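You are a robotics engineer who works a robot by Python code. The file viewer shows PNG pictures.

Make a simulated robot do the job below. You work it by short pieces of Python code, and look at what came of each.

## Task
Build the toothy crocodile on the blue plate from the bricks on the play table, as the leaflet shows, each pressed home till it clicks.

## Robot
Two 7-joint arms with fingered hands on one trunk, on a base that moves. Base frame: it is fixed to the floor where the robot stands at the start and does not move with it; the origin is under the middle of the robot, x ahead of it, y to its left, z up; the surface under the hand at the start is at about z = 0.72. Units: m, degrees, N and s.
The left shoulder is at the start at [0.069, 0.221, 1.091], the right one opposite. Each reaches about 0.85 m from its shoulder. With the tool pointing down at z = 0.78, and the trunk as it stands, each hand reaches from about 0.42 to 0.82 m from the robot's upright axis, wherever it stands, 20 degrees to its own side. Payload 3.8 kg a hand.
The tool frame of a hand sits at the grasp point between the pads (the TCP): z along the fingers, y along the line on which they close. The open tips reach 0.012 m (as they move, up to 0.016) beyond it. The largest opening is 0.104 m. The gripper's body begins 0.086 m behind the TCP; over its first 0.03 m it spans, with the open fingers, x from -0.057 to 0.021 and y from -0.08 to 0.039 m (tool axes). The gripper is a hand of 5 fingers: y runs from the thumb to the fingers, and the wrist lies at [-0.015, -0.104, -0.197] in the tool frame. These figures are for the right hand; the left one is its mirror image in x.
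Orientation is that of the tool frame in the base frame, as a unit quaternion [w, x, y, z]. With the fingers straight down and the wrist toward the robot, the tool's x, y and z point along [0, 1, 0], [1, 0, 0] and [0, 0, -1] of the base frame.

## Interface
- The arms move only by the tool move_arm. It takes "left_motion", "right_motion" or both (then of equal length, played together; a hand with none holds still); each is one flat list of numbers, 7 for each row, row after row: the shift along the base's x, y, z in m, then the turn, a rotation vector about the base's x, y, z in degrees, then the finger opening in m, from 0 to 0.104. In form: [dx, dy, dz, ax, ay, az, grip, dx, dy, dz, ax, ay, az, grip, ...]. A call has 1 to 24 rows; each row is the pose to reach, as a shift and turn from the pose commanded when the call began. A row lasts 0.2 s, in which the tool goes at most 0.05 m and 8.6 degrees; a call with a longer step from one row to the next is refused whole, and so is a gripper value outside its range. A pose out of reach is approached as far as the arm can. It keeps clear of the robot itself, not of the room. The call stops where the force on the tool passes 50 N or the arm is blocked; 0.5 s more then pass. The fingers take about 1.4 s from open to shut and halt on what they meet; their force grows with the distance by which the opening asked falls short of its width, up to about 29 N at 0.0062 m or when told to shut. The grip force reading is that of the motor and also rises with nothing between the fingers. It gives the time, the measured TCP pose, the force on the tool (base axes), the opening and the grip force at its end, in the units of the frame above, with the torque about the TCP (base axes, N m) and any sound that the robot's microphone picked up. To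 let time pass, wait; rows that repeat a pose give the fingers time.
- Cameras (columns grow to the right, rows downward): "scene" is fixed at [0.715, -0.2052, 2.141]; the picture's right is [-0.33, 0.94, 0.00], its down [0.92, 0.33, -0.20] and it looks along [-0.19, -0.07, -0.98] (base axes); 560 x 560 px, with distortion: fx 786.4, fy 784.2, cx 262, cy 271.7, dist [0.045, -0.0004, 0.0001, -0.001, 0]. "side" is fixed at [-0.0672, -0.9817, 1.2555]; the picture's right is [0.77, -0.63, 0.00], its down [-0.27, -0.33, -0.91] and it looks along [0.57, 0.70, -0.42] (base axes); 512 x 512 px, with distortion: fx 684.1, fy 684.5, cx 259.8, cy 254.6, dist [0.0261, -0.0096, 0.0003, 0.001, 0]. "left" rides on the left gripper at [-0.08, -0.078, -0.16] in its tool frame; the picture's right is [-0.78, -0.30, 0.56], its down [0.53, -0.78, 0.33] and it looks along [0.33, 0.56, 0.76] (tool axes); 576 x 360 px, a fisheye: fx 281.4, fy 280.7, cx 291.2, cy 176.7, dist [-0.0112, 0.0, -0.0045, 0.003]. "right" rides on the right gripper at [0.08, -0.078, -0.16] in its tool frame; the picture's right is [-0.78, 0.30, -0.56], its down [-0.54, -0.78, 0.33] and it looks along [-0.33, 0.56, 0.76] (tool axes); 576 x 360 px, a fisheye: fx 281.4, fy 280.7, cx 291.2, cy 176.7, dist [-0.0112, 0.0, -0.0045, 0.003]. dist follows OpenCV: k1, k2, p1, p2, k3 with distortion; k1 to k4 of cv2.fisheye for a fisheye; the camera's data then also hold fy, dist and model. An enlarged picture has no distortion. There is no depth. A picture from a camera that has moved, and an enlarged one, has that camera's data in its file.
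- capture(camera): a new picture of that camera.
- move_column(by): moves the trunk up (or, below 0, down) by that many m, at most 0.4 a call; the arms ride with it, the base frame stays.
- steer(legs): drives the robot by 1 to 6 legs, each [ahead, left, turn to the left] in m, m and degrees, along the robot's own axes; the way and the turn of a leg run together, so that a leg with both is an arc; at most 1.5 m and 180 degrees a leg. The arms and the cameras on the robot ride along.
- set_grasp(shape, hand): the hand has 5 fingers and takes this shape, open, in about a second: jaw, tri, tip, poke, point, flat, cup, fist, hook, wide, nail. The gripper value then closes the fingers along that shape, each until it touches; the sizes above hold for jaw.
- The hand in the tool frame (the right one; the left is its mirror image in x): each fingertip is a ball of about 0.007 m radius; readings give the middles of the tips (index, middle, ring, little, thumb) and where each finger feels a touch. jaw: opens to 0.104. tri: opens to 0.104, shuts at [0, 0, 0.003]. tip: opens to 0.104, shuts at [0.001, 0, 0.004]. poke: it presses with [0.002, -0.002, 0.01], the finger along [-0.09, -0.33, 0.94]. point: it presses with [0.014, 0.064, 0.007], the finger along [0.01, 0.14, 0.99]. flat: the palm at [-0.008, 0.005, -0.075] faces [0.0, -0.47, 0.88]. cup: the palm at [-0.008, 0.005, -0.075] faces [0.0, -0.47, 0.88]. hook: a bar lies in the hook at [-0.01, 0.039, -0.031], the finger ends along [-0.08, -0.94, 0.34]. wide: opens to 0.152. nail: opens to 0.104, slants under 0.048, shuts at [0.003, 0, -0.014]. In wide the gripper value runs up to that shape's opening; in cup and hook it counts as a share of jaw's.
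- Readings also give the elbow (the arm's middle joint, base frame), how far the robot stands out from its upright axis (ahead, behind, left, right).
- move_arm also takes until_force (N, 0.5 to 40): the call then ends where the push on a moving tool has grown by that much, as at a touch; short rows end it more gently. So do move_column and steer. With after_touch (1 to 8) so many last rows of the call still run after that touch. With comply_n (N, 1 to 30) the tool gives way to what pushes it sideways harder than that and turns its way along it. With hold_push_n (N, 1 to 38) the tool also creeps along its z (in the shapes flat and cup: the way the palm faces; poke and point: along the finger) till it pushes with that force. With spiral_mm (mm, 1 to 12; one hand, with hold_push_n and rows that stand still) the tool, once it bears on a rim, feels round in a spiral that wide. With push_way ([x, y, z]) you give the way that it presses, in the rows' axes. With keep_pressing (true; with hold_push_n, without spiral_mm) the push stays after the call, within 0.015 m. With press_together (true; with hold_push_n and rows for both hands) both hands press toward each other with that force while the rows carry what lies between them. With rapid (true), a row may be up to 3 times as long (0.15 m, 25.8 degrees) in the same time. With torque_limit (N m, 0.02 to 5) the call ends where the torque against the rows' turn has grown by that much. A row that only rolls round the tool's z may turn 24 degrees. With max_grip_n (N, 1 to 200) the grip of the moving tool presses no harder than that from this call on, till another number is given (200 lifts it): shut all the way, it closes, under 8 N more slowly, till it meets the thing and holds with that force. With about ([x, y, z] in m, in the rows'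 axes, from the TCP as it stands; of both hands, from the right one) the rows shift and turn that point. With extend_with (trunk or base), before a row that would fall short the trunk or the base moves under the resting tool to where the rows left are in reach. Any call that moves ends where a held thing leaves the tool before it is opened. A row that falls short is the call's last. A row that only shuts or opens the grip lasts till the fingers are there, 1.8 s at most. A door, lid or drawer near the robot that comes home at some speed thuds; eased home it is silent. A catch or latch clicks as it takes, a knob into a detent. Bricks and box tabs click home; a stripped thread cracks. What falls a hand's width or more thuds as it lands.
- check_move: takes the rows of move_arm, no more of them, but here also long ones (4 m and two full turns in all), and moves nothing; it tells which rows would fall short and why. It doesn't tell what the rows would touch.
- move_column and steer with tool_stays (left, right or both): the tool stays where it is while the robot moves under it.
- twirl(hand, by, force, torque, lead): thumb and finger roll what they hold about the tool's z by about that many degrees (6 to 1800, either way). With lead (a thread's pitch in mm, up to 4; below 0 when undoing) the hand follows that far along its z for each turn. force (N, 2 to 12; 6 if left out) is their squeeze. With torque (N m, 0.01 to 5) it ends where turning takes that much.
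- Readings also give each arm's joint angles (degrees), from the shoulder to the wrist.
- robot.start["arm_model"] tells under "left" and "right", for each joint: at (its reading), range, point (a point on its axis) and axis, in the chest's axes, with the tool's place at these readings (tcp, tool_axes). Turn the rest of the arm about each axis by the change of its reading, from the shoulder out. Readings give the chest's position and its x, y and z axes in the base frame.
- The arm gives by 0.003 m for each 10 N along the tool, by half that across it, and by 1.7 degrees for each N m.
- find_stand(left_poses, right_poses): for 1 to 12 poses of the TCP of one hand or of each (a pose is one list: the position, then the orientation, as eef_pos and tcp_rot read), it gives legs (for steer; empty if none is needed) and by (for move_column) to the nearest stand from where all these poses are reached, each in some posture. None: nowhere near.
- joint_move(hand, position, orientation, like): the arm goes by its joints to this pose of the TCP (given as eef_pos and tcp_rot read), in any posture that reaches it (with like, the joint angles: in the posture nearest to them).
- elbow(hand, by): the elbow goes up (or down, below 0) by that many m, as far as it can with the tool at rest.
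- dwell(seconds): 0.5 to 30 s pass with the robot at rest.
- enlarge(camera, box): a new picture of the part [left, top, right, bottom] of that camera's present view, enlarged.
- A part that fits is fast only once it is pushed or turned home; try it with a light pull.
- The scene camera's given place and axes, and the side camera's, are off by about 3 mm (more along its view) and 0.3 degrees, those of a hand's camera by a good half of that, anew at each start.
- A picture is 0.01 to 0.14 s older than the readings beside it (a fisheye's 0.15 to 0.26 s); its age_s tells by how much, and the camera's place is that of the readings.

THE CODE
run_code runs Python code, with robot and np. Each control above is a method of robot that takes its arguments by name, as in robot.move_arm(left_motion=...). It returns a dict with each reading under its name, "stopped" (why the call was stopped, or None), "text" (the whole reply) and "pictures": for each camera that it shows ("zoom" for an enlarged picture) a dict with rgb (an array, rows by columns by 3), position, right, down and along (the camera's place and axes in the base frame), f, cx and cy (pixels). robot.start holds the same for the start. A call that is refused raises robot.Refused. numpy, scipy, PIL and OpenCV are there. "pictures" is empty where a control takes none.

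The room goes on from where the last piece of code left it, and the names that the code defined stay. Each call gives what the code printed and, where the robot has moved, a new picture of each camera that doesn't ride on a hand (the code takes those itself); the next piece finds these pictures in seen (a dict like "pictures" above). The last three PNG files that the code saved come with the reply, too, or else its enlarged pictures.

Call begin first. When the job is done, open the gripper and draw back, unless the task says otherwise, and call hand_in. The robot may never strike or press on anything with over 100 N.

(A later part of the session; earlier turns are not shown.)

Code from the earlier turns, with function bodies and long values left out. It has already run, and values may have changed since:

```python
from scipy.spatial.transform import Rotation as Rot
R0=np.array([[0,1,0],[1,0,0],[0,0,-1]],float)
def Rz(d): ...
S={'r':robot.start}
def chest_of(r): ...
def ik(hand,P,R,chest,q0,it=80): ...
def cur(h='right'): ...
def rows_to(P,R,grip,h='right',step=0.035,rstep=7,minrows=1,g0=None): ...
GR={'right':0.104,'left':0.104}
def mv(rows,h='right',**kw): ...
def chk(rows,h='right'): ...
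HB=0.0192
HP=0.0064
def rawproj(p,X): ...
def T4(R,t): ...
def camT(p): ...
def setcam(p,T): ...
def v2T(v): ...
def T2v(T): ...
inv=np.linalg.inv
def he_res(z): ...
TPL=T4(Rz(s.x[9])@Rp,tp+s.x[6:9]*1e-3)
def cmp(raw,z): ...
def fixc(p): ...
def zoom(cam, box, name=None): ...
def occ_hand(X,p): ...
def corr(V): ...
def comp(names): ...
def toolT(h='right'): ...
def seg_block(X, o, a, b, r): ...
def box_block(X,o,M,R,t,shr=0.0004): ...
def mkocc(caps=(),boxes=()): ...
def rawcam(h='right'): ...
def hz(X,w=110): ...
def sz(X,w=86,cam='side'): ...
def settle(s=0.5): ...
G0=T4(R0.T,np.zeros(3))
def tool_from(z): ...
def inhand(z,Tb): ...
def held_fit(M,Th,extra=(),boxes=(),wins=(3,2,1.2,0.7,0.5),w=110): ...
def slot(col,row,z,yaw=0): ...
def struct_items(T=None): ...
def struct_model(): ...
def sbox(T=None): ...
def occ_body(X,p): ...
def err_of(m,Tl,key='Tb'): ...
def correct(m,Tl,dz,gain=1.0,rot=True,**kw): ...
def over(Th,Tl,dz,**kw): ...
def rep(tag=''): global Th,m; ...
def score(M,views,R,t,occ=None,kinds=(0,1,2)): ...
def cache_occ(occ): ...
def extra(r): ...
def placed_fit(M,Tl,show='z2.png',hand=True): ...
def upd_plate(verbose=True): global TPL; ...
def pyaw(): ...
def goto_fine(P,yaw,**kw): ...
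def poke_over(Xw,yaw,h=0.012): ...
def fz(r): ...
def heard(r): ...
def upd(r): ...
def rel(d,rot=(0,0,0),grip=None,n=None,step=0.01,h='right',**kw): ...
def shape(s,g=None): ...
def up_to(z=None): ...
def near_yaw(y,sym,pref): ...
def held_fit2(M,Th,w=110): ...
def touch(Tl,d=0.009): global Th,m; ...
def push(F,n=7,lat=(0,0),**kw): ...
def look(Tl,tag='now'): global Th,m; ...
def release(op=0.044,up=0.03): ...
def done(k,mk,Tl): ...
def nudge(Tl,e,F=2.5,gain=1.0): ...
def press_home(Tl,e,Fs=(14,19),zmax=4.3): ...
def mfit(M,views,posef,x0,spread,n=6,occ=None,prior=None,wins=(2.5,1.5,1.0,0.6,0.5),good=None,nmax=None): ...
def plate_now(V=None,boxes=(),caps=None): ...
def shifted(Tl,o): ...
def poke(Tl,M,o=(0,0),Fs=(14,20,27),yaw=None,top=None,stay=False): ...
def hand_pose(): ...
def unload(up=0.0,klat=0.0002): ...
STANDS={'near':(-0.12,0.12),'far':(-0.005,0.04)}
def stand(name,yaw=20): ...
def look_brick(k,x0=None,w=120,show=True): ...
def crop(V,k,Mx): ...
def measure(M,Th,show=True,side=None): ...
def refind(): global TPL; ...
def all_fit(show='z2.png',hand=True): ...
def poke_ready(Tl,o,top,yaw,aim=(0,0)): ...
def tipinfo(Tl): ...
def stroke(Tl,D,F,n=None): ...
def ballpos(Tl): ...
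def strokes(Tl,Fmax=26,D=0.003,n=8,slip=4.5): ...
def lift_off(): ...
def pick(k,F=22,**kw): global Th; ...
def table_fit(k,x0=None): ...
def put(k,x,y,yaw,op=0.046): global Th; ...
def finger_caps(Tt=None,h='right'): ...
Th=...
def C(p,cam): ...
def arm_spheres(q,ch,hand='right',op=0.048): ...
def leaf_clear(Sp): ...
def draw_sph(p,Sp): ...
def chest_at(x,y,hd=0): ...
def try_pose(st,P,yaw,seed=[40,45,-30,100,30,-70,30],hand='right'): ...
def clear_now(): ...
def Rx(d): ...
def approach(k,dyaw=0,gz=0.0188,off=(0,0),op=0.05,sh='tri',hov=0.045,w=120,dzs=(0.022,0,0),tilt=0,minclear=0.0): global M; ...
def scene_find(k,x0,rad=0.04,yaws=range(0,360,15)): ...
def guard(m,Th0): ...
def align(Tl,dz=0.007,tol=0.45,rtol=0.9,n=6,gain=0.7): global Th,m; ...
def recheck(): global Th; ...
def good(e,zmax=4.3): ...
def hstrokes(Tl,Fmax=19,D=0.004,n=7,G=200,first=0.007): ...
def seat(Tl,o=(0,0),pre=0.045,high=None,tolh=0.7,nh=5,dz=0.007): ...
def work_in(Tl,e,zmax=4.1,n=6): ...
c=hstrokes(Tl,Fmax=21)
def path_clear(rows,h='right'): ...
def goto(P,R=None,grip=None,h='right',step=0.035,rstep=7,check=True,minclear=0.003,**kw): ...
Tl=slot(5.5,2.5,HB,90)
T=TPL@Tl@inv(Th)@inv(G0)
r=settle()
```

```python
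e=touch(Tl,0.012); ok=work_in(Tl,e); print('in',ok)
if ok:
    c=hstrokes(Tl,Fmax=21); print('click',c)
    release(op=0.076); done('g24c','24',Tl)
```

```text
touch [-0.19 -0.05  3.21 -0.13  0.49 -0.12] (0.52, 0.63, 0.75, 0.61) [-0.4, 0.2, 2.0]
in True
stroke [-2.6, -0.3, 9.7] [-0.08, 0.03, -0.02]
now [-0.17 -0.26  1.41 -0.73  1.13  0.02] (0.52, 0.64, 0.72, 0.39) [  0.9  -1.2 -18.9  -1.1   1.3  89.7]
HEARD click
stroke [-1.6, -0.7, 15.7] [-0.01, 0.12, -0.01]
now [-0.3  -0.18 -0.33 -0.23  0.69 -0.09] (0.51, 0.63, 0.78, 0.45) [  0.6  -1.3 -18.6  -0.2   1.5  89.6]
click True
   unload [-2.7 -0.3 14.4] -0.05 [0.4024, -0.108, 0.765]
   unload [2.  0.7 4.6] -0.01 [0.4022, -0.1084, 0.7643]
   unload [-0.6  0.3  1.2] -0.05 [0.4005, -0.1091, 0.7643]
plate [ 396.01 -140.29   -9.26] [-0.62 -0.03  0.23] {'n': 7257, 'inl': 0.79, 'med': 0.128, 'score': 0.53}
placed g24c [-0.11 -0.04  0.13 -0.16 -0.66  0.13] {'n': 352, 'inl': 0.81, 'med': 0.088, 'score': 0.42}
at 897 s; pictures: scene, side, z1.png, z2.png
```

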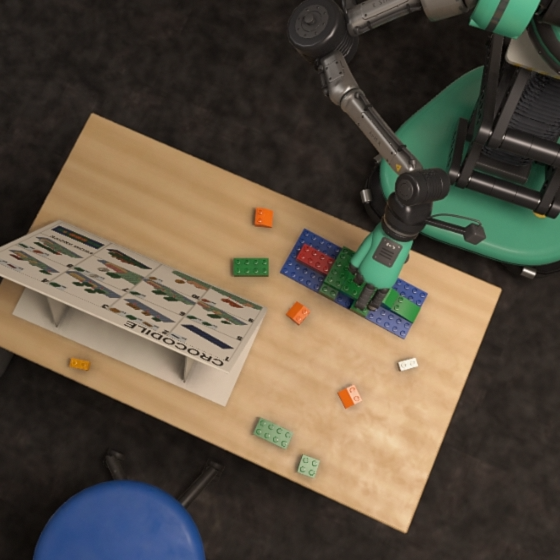

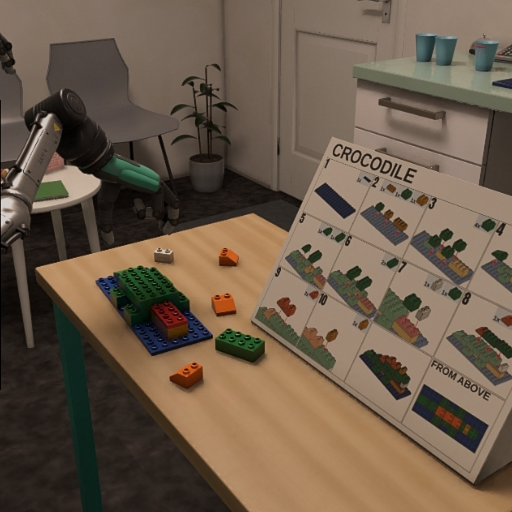

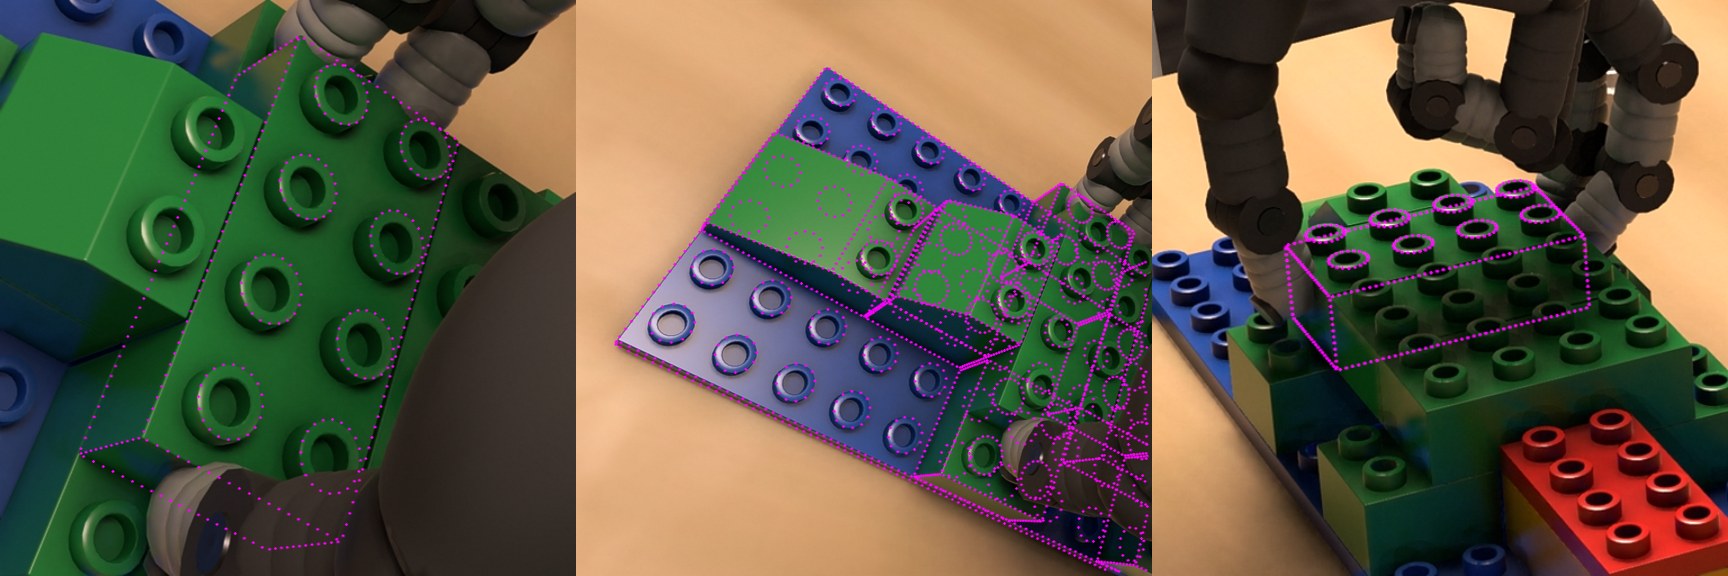

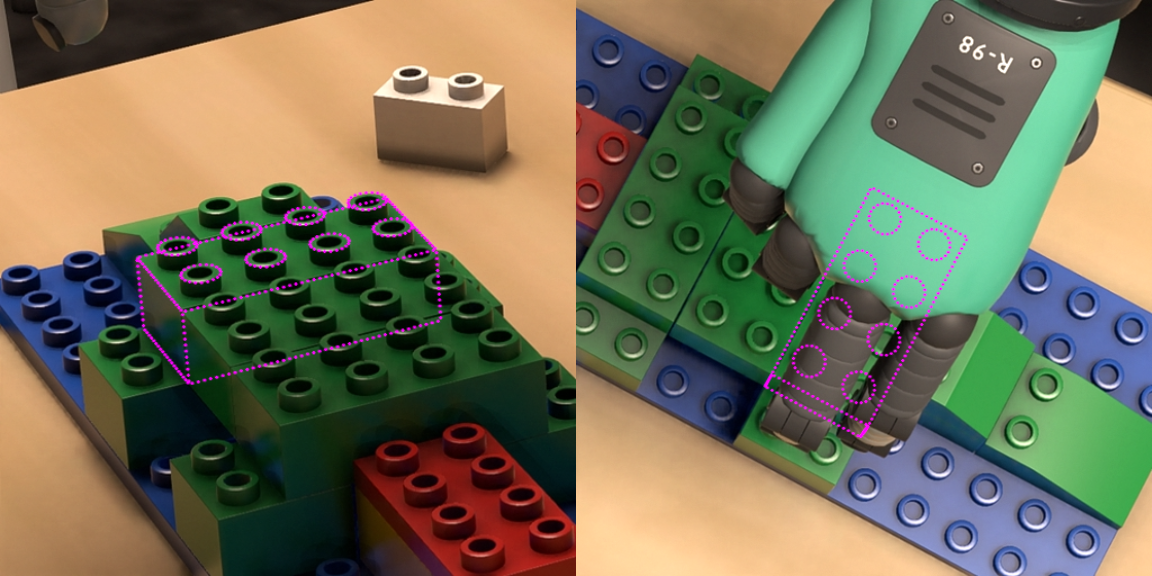

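```python
pick('w21',dyaw=90,gz=0.0195,op=0.032,F=16)
Tl=slot(14,2.5,HB+HP,0)
if seat(Tl):
    e=touch(Tl); ok=work_in(Tl,e); print('in',ok)
```

```text
clearance now (0.225, 26) at grip 0.185 20 err 0.0 [ 57.  32. -47.  82.  52. -60.  -2.]
pick [ -2.4  -0.2 -21.6  -0.1   0.2   0.2] 0.99 0.83
pick [  1.    1.6 -21.8  -0.2   0.    0.2] 0.98 0.85
pick [-0.5 -0.5 -0.8  0.3 -0.1  0.1] 0.95 0.83
at [  0.3   0.4 -19.4  -0.1  -0.  -90.4] (0.183, 20)
grip 0.0102 16.7 [0.4, -0.8, -0.3] [[0.009, 0.0065, 0.0043], [-0.0091, 0.0058, 0.0022], None, None, [0.0004, -0.0103, 0.0025]]
held [ -1.5  -0.4 -19.6  -2.   -1.4 -91. ] {'n': 101, 'inl': 0.99, 'med': 0.044, 'score': 0.87}
in hand [ -1.7   0.1 -19.8  -1.5   0.4 -89.6] 0.64 0.0096
al [ 0.12 -0.07 12.43 -0.36  0.39 -4.69] [ 0.2  0.  12.4] (0.56, 0.61, 0.65, 0.56) [ -2.2   0.3 -19.6  -1.7   1.1 -94.1]
al [ 0.23  0.49  7.08 -0.27 -0.27  0.39] [0.2 0.4 7.2] (0.56, 0.58, 0.71, 0.7) [ -2.2   0.4 -19.5  -2.    1.1 -93.4]
al [ 0.2  -0.91  6.72 -0.46 -0.07  1.46] [ 0.1 -1.   6.9] (0.56, 0.59, 0.72, 0.65) [ -2.1   0.  -19.6  -1.9   1.3 -92.3]
al [-0.14  0.26  6.33 -0.18  0.24  0.89] [-0.2  0.3  6.3] (0.56, 0.59, 0.69, 0.67) [ -2.2   0.  -19.5  -2.    1.6 -91.9]
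touch [-0.1  -0.09  2.54 -0.4   0.8   0.49] (0.57, 0.6, 0.7, 0.68) [0.9, 0.0, 0.0]
in True
at 923 s; pictures: scene, side, z1.png
```

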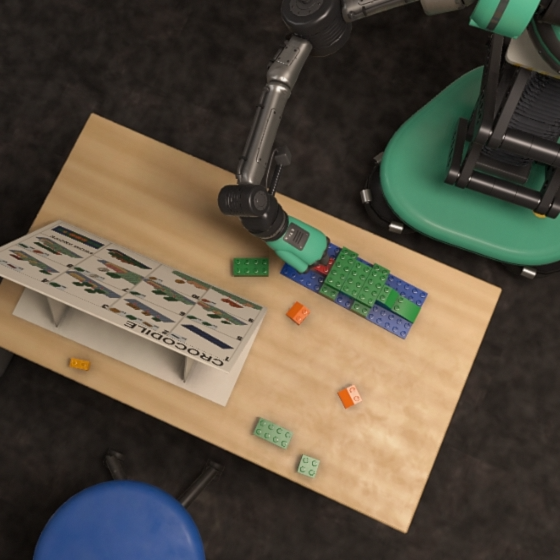

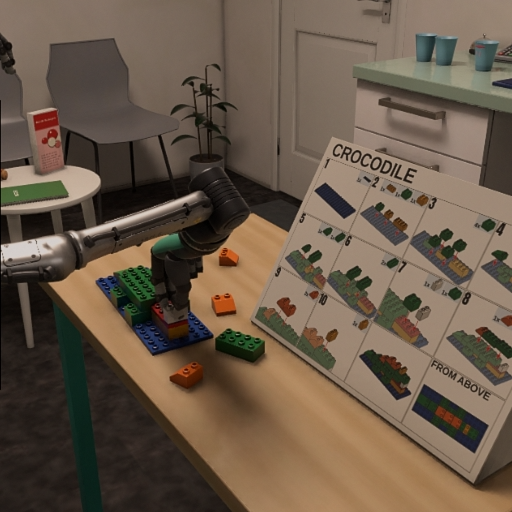

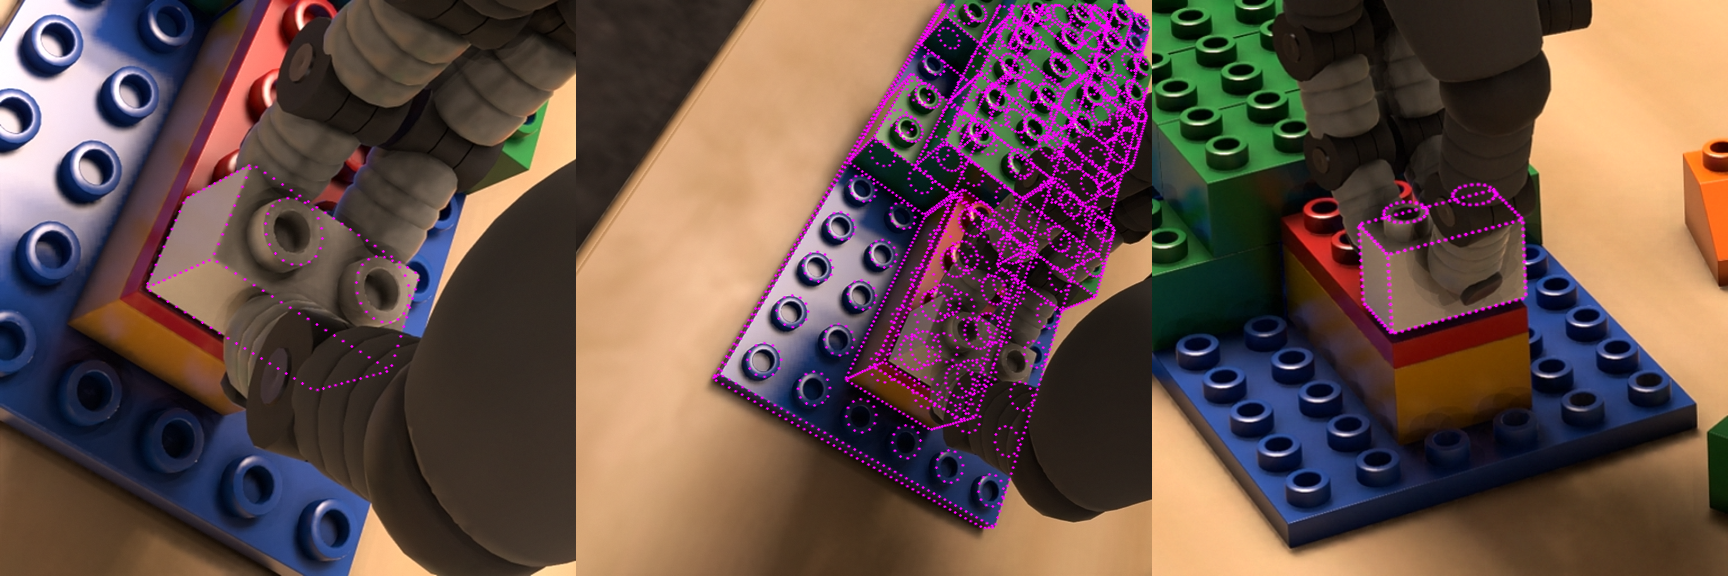

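```python
c=hstrokes(Tl,Fmax=16,G=22,first=0.006,D=0.003); print('click',c)
release(op=0.028); done('w21','21',Tl)
if c:
    stand('far')
    pick('g22b',gz=0.0195,op=0.048,off=(0,-0.002))
    stand('near')
    Tl=slot(11.5,2.5,HB+HP,0)
    if seat(Tl,o=(0,-0.002),high=0.027):
        e=touch(Tl); ok=work_in(Tl,e); print('in',ok)
```

```text
stroke [-0.3, 0.5, 4.7] [0.01, 0.03, -0.02]
now [-0.07 -0.11  0.63  0.82 -0.76  0.45] (0.56, 0.58, 0.72, 0.72) [ -1.9  -1.  -19.   -2.    0.1 -91.9]
HEARD click
stroke [2.5, -0.9, 7.5] [-0.02, -0.04, -0.05]
now [-0.08 -0.07  0.19  0.    0.03  0.55] (0.56, 0.58, 0.73, 0.71) [ -2.1  -0.6 -18.6  -1.8   1.5 -91.7]
click True
   unload [ 1.2 -0.5  7.5] -0.04 [0.3797, -0.2411, 0.7716]
   unload [ 0.8 -0.6  3. ] -0.07 [0.3781, -0.2415, 0.772]
   unload [-1.4 -0.8  0.8] -0.02 [0.3782, -0.2421, 0.7722]
plate [ 394.43 -139.59   -8.07] [-2.5   0.41  0.73] {'n': 8277, 'inl': 0.82, 'med': 0.115, 'score': 0.63}
placed w21 [ 0.06 -0.05  0.29  0.59 -0.33  0.18] {'n': 175, 'inl': 0.83, 'med': 0.105, 'score': 0.38}
stand None [-0.0035, 0.0443, 0.4] [57.4, 43.2, -43.8, 115.1, 45.6, -80.9, 31.4] [0.2448, -0.3614, 0.9452]
clearance now (0.104, 20) at grip 0.079 20 err 0.0 [ 69.  17. -49.  52.  31. -58.  28.]
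pick [ -1.1  -0.3 -23.9   0.1   0.2  -0.1] 0.98 0.81
pick [ -1.5  -1.7 -22.6  -0.3   0.   -0.2] 0.97 0.78
pick [-1.3  1.6  0.4  0.2  0.2  0.1] 0.98 0.79
at [ -0.    2.2 -18.5   0.1   0.2   0.1] (0.079, 20)
grip 0.0219 21.9 [0.1, 0.1, 0.4] [[0.0085, 0.0138, 0.0041], [-0.009, 0.0132, 0.0042], None, None, [-0.0007, -0.0179, 0.0031]]
held [ -1.4   2.1 -18.9  -0.1   0.1  -1.9] {'n': 177, 'inl': 0.99, 'med': 0.053, 'score': 0.76}
stand None [-0.1182, 0.1181, 0.1] [56.6, 43.3, -43.2, 115.2, 45.1, -81.2, 31.6] [0.1277, -0.2863, 0.9438]
in hand [ -1.5   2.5 -19.1   1.5   0.8  -0.7] 0.78 0.0215
al [-3.32  2.81 30.91  0.14 -0.05 -2.43] [-3.1  2.6 30.4] (0.53, 0.67, 0.85, 0.58) [ -2.1   3.4 -18.6   1.5   0.7  -2.9]
al [ 0.41  0.44 27.59  0.14  0.27  2.06] [ 0.6  0.3 27.2] (0.53, 0.66, 0.84, 0.52) [ -2.1   3.  -18.7   1.5   1.   -0.9]
al [ 0.12 -0.19 27.92 -0.42 -0.    0.54] [ 0.4 -0.4 27.3] (0.53, 0.66, 0.83, 0.54) [ -2.1   3.  -18.7   1.4   1.   -0.9]
al [ 0.92 -2.19  7.71 -0.47 -0.16 -0.69] [ 1.  -2.3  7.5] (0.53, 0.67, 0.85, 0.57) [ -2.    3.3 -18.8   1.4   0.8  -2.2]
al [-0.06 -0.31  7.36 -0.11  0.25  0.28] [ 0.1 -0.4  6.9] (0.53, 0.68, 0.82, 0.56) [ -2.    3.1 -18.8   1.3   1.   -1.7]
touch [ 0.05 -0.18  3.17 -0.24  0.32  0.15] (0.52, 0.68, 0.82, 0.55) [-0.8, 0.4, 2.0]
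in True
at 972 s; pictures: scene, side, z2.png, z1.png
```

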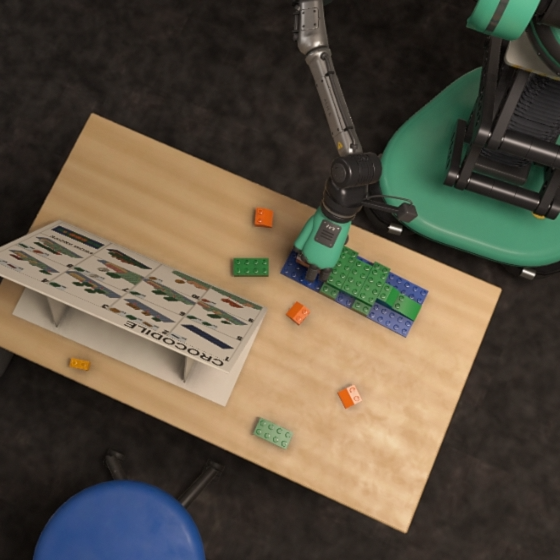

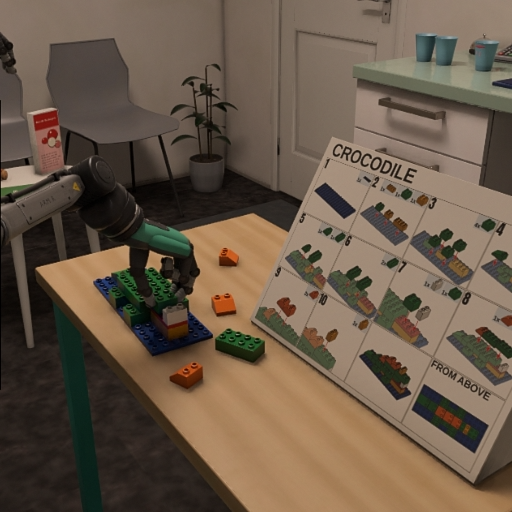

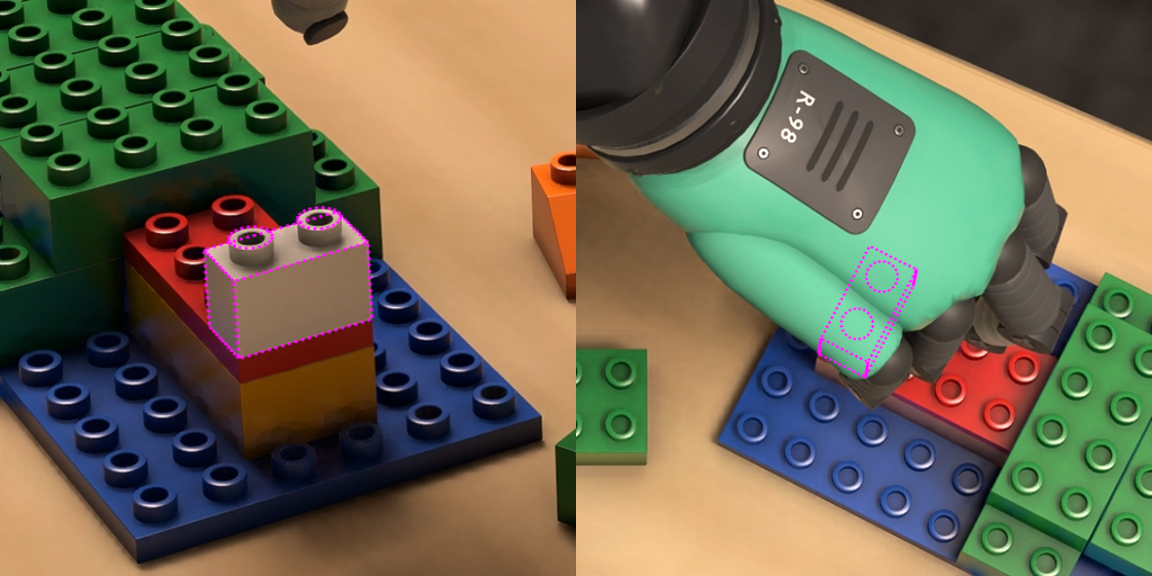

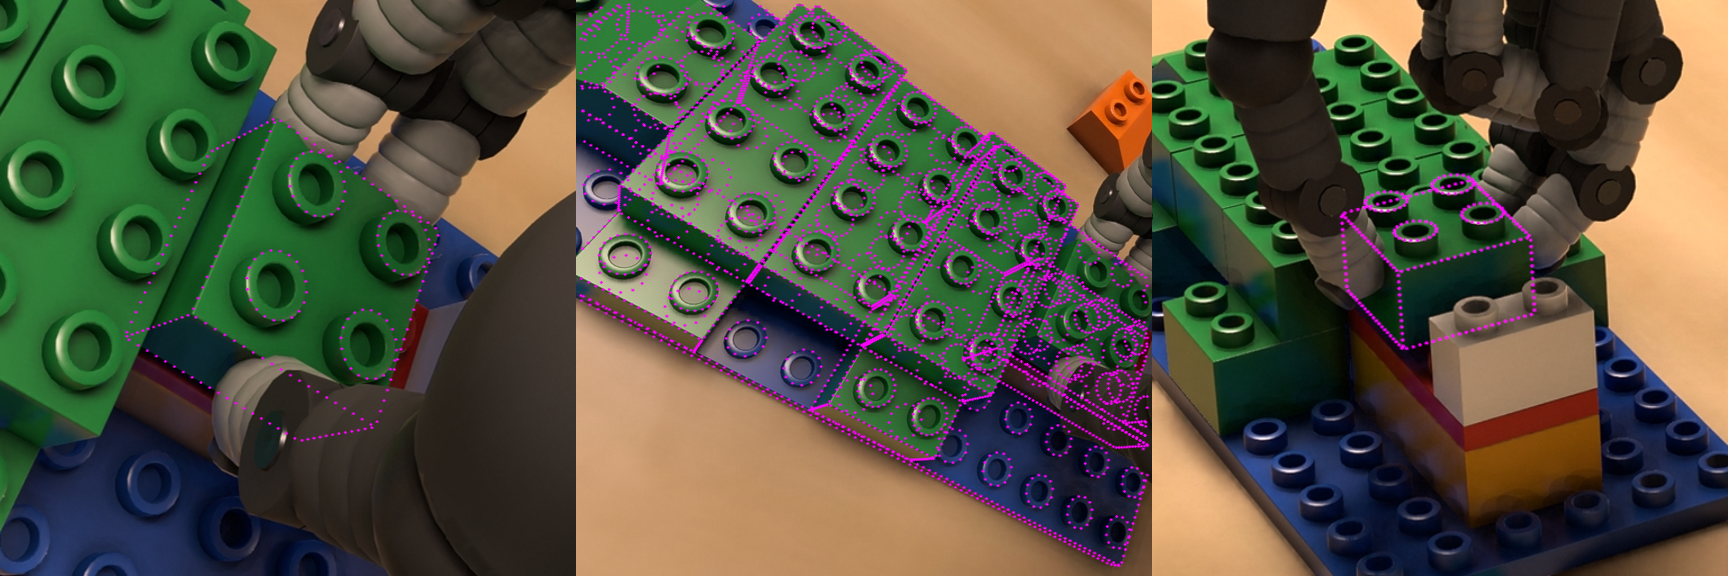

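```python
c=hstrokes(Tl,Fmax=20); print('click',c)
release(op=0.044); done('g22b','22',Tl)
ZS=0.86
if c:
    pick('g24e',gz=0.0202,op=0.046)
    Tl=slot(8.5,2.5,2*HB,0)
    if seat(Tl,o=(0,0.002),high=0.015):
        e=touch(Tl); ok=work_in(Tl,e); print('in',ok)
```

```text
stroke [-0.5, -2.0, 9.0] [-0.04, 0.06, -0.09]
now [ 0.05 -0.19  2.64  0.02  0.45  0.49] (0.53, 0.7, 0.83, 0.56) [ -2.2   3.4 -18.    1.5   1.4  -0.9]
HEARD click
stroke [-1.2, 1.6, 10.9] [0.01, 0.02, 0.09]
now [ 0.15 -0.28 -0.1  -0.35 -0.24 -0.45] (0.53, 0.69, 0.84, 0.55) [ -2.1   2.  -17.6   1.    0.8  -2.2]
click True
   unload [-2.2  1.8 11.4] 0.1 [0.3866, -0.2061, 0.7699]
   unload [-0.4  1.4  3.1] 0.04 [0.3848, -0.2059, 0.7702]
   unload [1.4 1.2 3.1] -0.01 [0.3859, -0.2056, 0.7705]
   unload [-0.7 -0.1  1.3] -0.03 [0.3853, -0.206, 0.7716]
plate [ 392.29 -140.91   -8.09] [-1.13 -1.32 -0.45] {'n': 8089, 'inl': 0.81, 'med': 0.118, 'score': 0.61}
placed g22b [ 0.12 -0.02  0.17  0.48 -0.37 -0.13] {'n': 227, 'inl': 0.82, 'med': 0.129, 'score': 0.46}
clearance now (0.072, 51) at grip 0.011 51 err 0.0 [ 30.  69. -25.  85.  84. -47. -21.]
pick [  0.4  -0.  -21.3   0.1   0.2  -0.1] 0.98 0.84
pick [ -0.3   0.7 -23.2   0.2  -0.4  -0. ] 0.98 0.83
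pick [ 0.3  1.  -0.9 -0.4  0.1 -0.1] 0.98 0.83
at [ -0.    0.  -19.5   0.1   0.    0.4] (0.012, 51)
grip 0.0227 22.2 [0.8, 0.1, 1.2] [[0.0106, 0.0131, 0.0041], [-0.0087, 0.0135, 0.0048], None, None, [0.0001, -0.0183, 0.0021]]
held [ -1.6  -0.5 -19.8  -1.1  -0.1   2.3] {'n': 227, 'inl': 0.99, 'med': 0.048, 'score': 0.84}
in hand [ -1.7  -0.1 -19.5  -0.2  -0.5   1.7] 0.81 0.0234
al [-0.91 -0.87 18.41 -0.19 -0.13 -0.37] [-0.7 -0.9 17.8] (0.51, 0.63, 0.8, 0.64) [ -2.   -0.  -18.8  -0.6  -0.4   1.6]
al [-0.32  0.52 15.04 -0.17 -0.18  0.19] [-0.3  0.6 14.7] (0.5, 0.64, 0.8, 0.63) [ -1.9  -0.  -18.9  -0.5  -0.5   1.7]
al [ 0.48  2.78  9.67 -0.04 -0.35  0.21] [0.5 2.7 9.3] (0.51, 0.64, 0.81, 0.62) [ -1.8  -0.  -18.9  -0.4  -0.6   1.7]
al [0.12 0.22 7.44 0.21 0.44 0.28] [0.1 0.2 7.2] (0.52, 0.64, 0.77, 0.6) [ -1.8  -0.  -19.1  -0.4  -0.5   1.8]
touch [ 0.17 -0.07  3.55 -0.07  0.69  0.07] (0.53, 0.64, 0.78, 0.62) [-0.4, -0.4, 1.4]
in True
at 1009 s; pictures: scene, side, z2.png, z1.png
```

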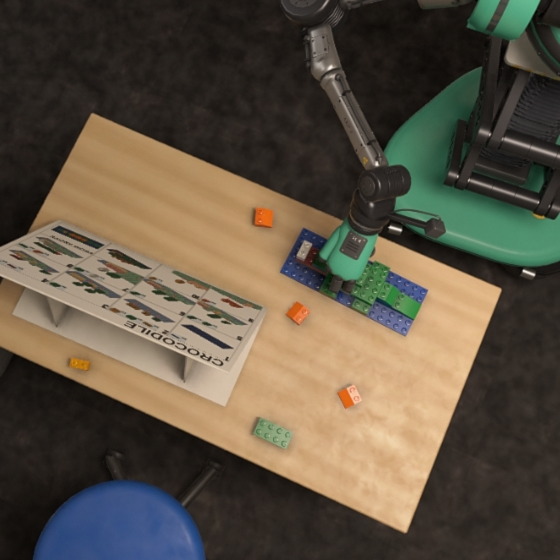

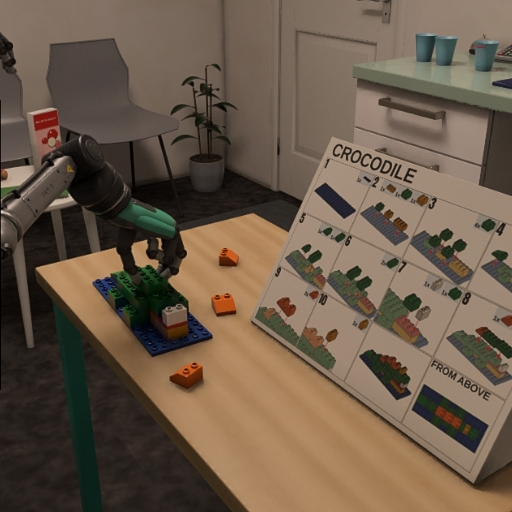

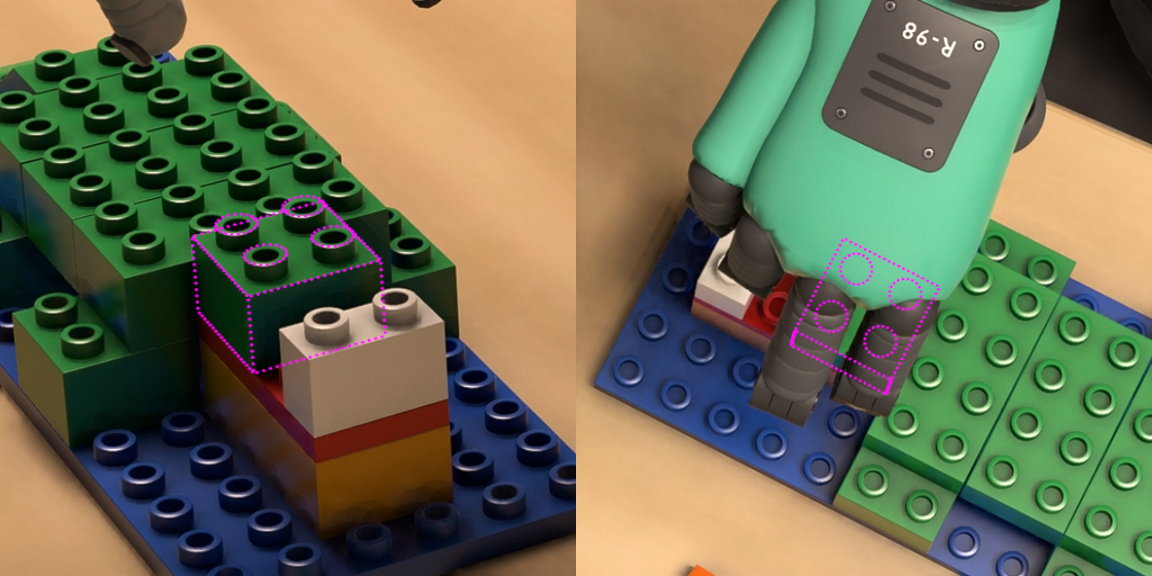

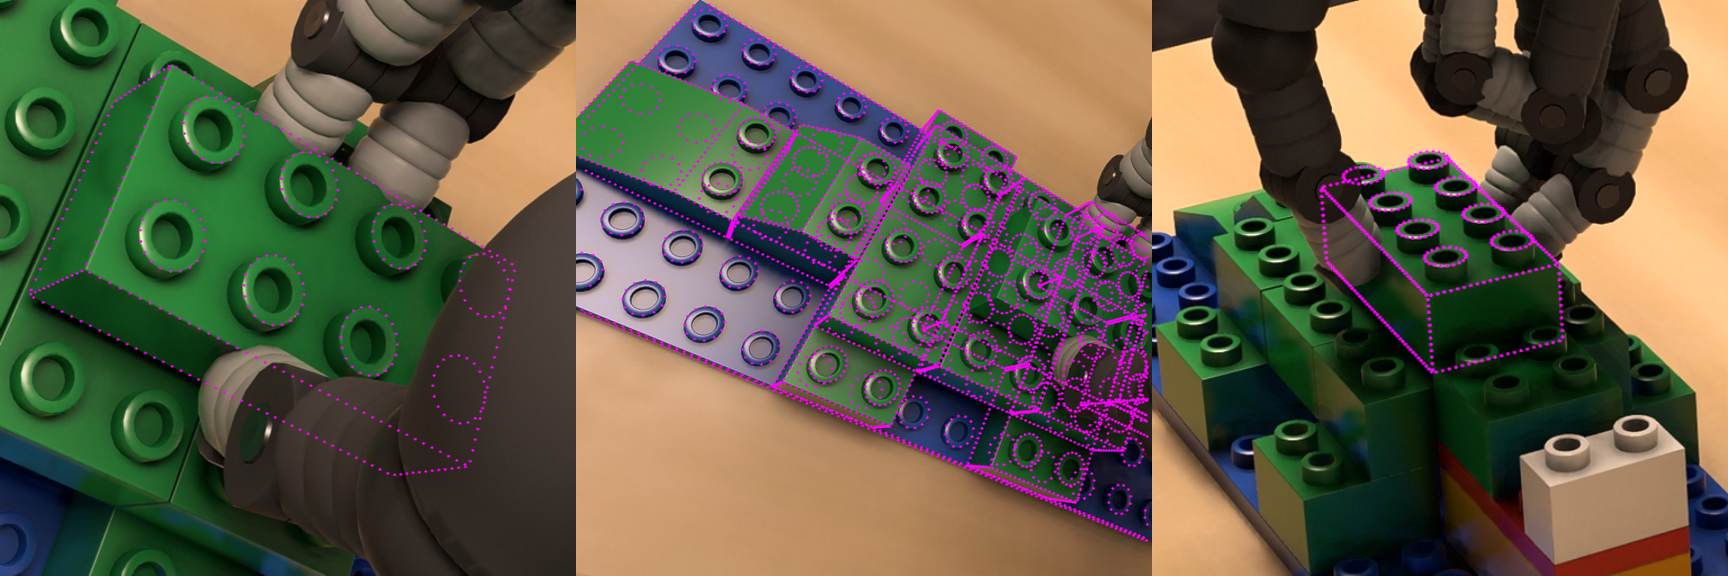

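```python
c=hstrokes(Tl,Fmax=24,D=0.005); print('click',c)
release(op=0.044); v=done('g24e','24',Tl)
if not c:
    poke_ready(Tl,(0,0),HB+0.005,pyaw(),aim=(0.0,-0.0005))
    c=strokes(Tl,Fmax=30,D=0.004,n=10); print('click',c)
    lift_off(); v=done('g24e','24',Tl)
```

```text
stroke [-1.6, -0.4, 10.5] [0.0, -0.01, 0.06]
now [ 0.19 -0.07  3.1  -0.26  1.09  0.03] (0.53, 0.65, 0.75, 0.61) [ -1.5  -1.  -18.4  -0.9   0.5   1.2]
stroke [-1.1, -0.8, 17.4] [0.0, 0.12, 0.02]
now [ 0.2  -0.06  2.77 -0.19  0.94  0.22] (0.53, 0.65, 0.76, 0.61) [ -1.7  -0.5 -17.9  -1.    0.6   1.6]
stroke [-2.3, -1.2, 20.3] [0.03, 0.07, 0.01]
now [ 0.12  0.01  0.11 -0.27  0.44  0.24] (0.54, 0.63, 0.79, 0.51) [ -2.1  -1.1 -17.3  -1.    0.2   1.5]
HEARD click
stroke [-2.5, -1.3, 27.6] [0.01, 0.09, 0.01]
now [ 0.16 -0.02 -0.06 -0.26  0.04  0.23] (0.54, 0.64, 0.77, 0.52) [ -2.6  -1.3 -16.4  -1.    0.1   1.6]
click True
   unload [-3.4 -1.  26.2] -0.04 [0.393, -0.157, 0.7812]
   unload [ 1.2  1.4 12.8] -0.05 [0.3929, -0.1569, 0.7818]
   unload [2.6 1.7 7.1] 0.03 [0.3925, -0.157, 0.7822]
   unload [-0.8 -1.3  4.2] 0.02 [0.3932, -0.158, 0.7832]
   unload [-0.9  0.4 -0.1] 0.01 [0.3924, -0.1562, 0.7827]
plate [ 391.44 -141.33   -8.45] [-1.43 -0.02 -0.17] {'n': 7650, 'inl': 0.77, 'med': 0.125, 'score': 0.53}
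placed g24e [ 0.06  0.14  0.21 -0.01  0.15  0.16] {'n': 490, 'inl': 0.78, 'med': 0.117, 'score': 0.49}
at 1027 s; pictures: scene, side, z1.png, z2.png
```

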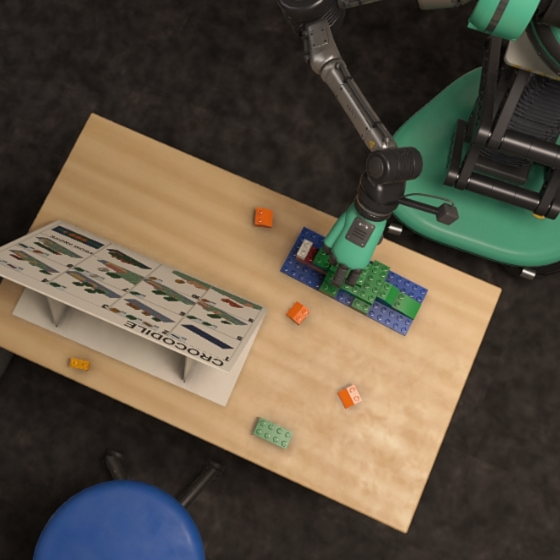

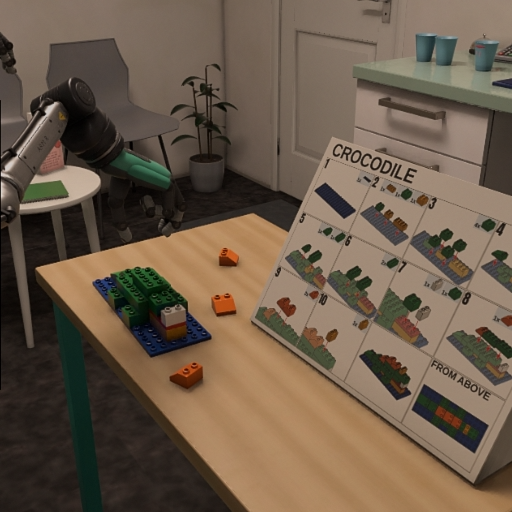

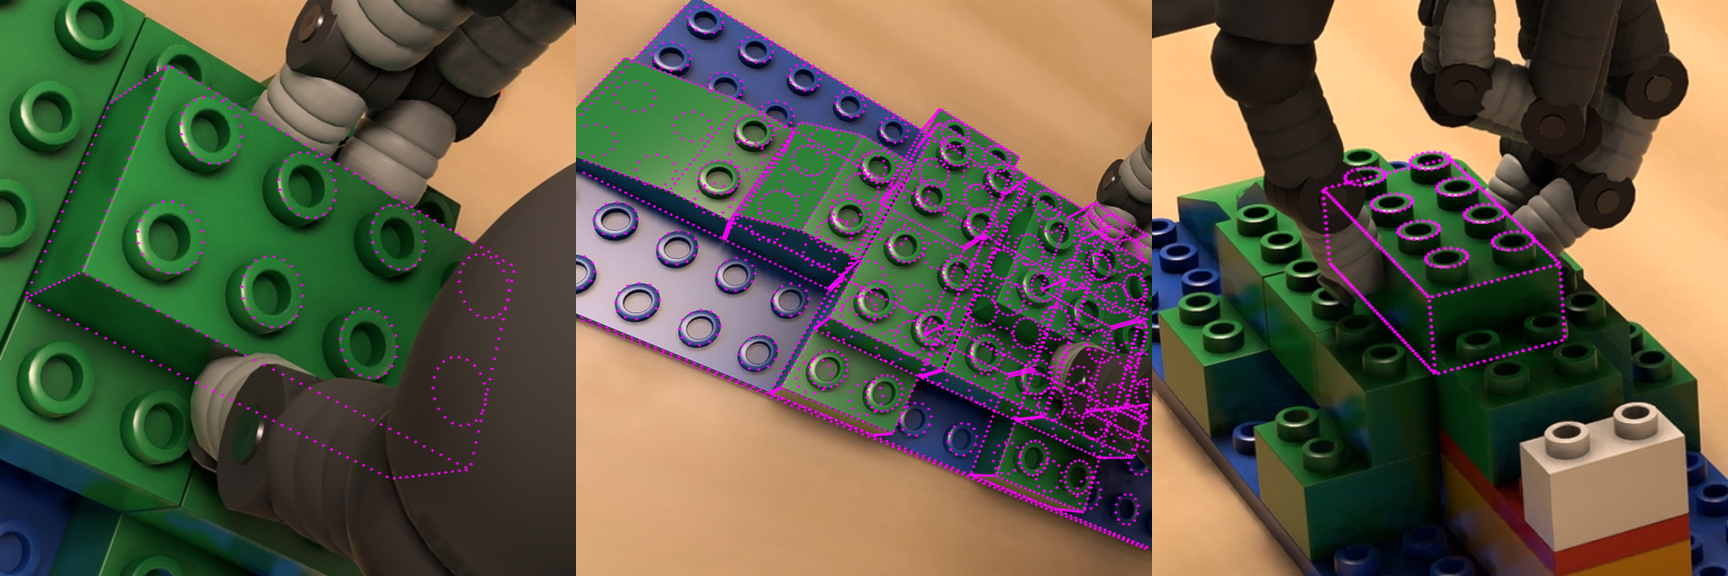

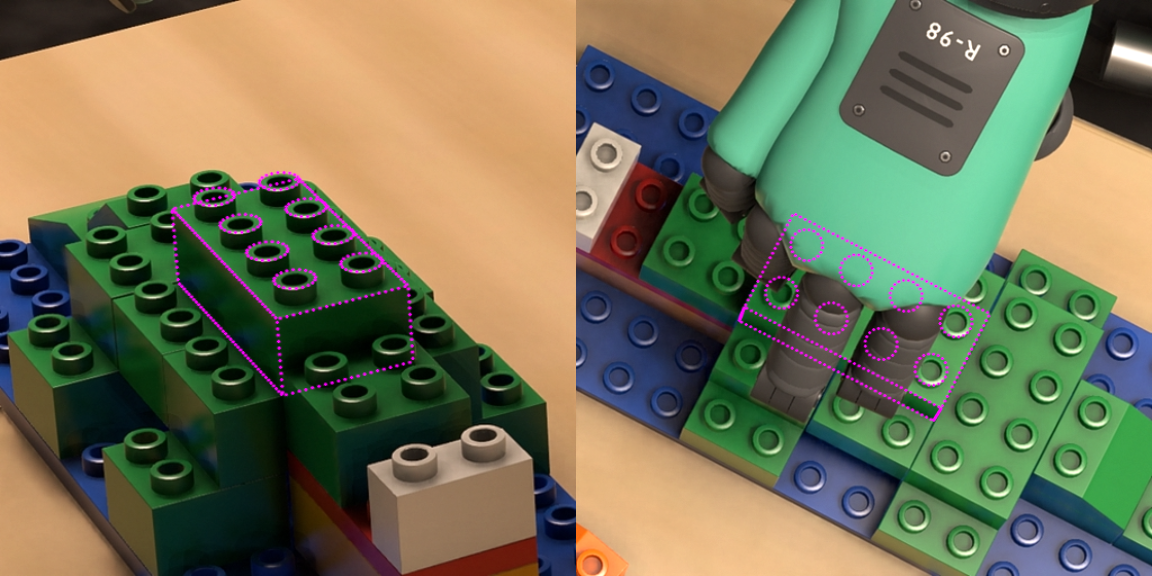

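```python
def stand(name,yaw=20):
    rx,ry,hd=S['r']['robot x, y, heading']; tx,ty=STANDS[name]
    if np.hypot(tx-rx,ty-ry)<0.02: return
    up_to(); goto((rx+0.54,ry-0.12,0.875),yaw)
    d=Rz(-hd)@np.array([tx-rx,ty-ry,0])
    r=upd(robot.steer(legs=[[float(d[0]),float(d[1]),float(-hd)]])); settle(1.0)
    print('stand',r['stopped'],r['robot x, y, heading'],r['right_joint angles'],r['right_elbow'])
STANDS['far2']=(-0.008,0.09)
stand('far2')
pick('g24b',gz=0.019,op=0.046,off=(0,0.002))
goto((0.62,-0.08,0.87),0)
stand('near')
Tl=slot(12.5,2.5,2*HB+HP,0)
if seat(Tl,o=(0,-0.002),high=0.021):
    e=touch(Tl); ok=work_in(Tl,e); print('in',ok)
```

```text
stand None [-0.0048, 0.095, 0.3] [57.9, 42.5, -42.6, 115.5, 45.9, -83.1, 31.4] [0.2407, -0.3081, 0.9495]
clearance now (0.037, 26) at grip 0.017 20 err 0.0 [ 62.  31. -43.  63.  35. -59.  25.]
pick [  1.1  -2.6 -21.7  -0.3   0.2  -0.1] 0.99 0.82
pick [  1.1   0.1 -22.1   0.3  -0.1  -0.1] 0.99 0.81
pick [-0.   1.8  0.2 -0.4  0.  -0.1] 0.99 0.81
at [ -0.6  -2.4 -19.2   0.1   0.3   0.4] (0.017, 20)
grip 0.0243 22.4 [-0.7, 0.8, 0.7] [[0.0081, 0.0137, 0.0045], [-0.0092, 0.0145, 0.0039], None, None, [0.0001, -0.0169, 0.0024]]
held [ -1.   -2.9 -19.2  -0.8   0.3   1.4] {'n': 220, 'inl': 0.99, 'med': 0.06, 'score': 0.75}
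stand None [-0.1274, 0.1124, 0.0] [58.4, 40.8, -42.4, 114.2, 45.4, -83.6, 30.9] [0.1263, -0.279, 0.9435]
in hand [ -0.7  -3.6 -19.6  -0.7   0.1   3.8] 0.81 0.0228
al [ 0.77  0.34 25.97 -0.33  0.16 -1.17] [ 1.   0.3 25.3] (0.55, 0.64, 0.81, 0.61) [ -1.1  -3.2 -18.7  -1.1   0.5   2.9]
al [ 0.28  1.33 21.08  0.9   0.04 -0.29] [ 0.4  1.3 20.6] (0.56, 0.64, 0.8, 0.6) [ -1.   -2.4 -19.   -0.1   0.8   2.7]
al [-0.29  1.81 21.79  0.07  0.17 -2.67] [ 0.1  1.7 21.2] (0.55, 0.65, 0.8, 0.5) [ -1.6  -1.7 -18.8  -0.3   0.7  -0.2]
al [ 0.27 -0.36 20.92  0.35  0.13 -0.44] [ 0.3 -0.4 20.6] (0.56, 0.66, 0.82, 0.6) [ -1.3  -2.1 -19.1  -0.    0.6   0.6]
al [ 0.08 -2.66  8.29 -0.27 -0.29  0.13] [-0.4 -2.4  8.1] (0.56, 0.67, 0.8, 0.59) [ -0.7  -2.4 -19.3  -0.6   0.2   1.2]
al [ 0.3  -1.28  8.18  0.26  0.37  1.75] [ 0.4 -1.3  7.6] (0.56, 0.67, 0.79, 0.57) [ -1.1  -2.4 -19.   -0.1   0.9   2.8]
al [-0.16  0.16  7.04  0.08  0.39  0.41] [-0.1  0.3  6.6] (0.56, 0.68, 0.82, 0.58) [ -1.2  -2.4 -19.   -0.3   0.9   2.4]
touch [ 0.03 -0.24  3.47 -0.79  0.31 -0.03] (0.56, 0.68, 0.82, 0.57) [0.4, -0.3, 0.4]
in True
at 1065 s; pictures: scene, side, z1.png
```

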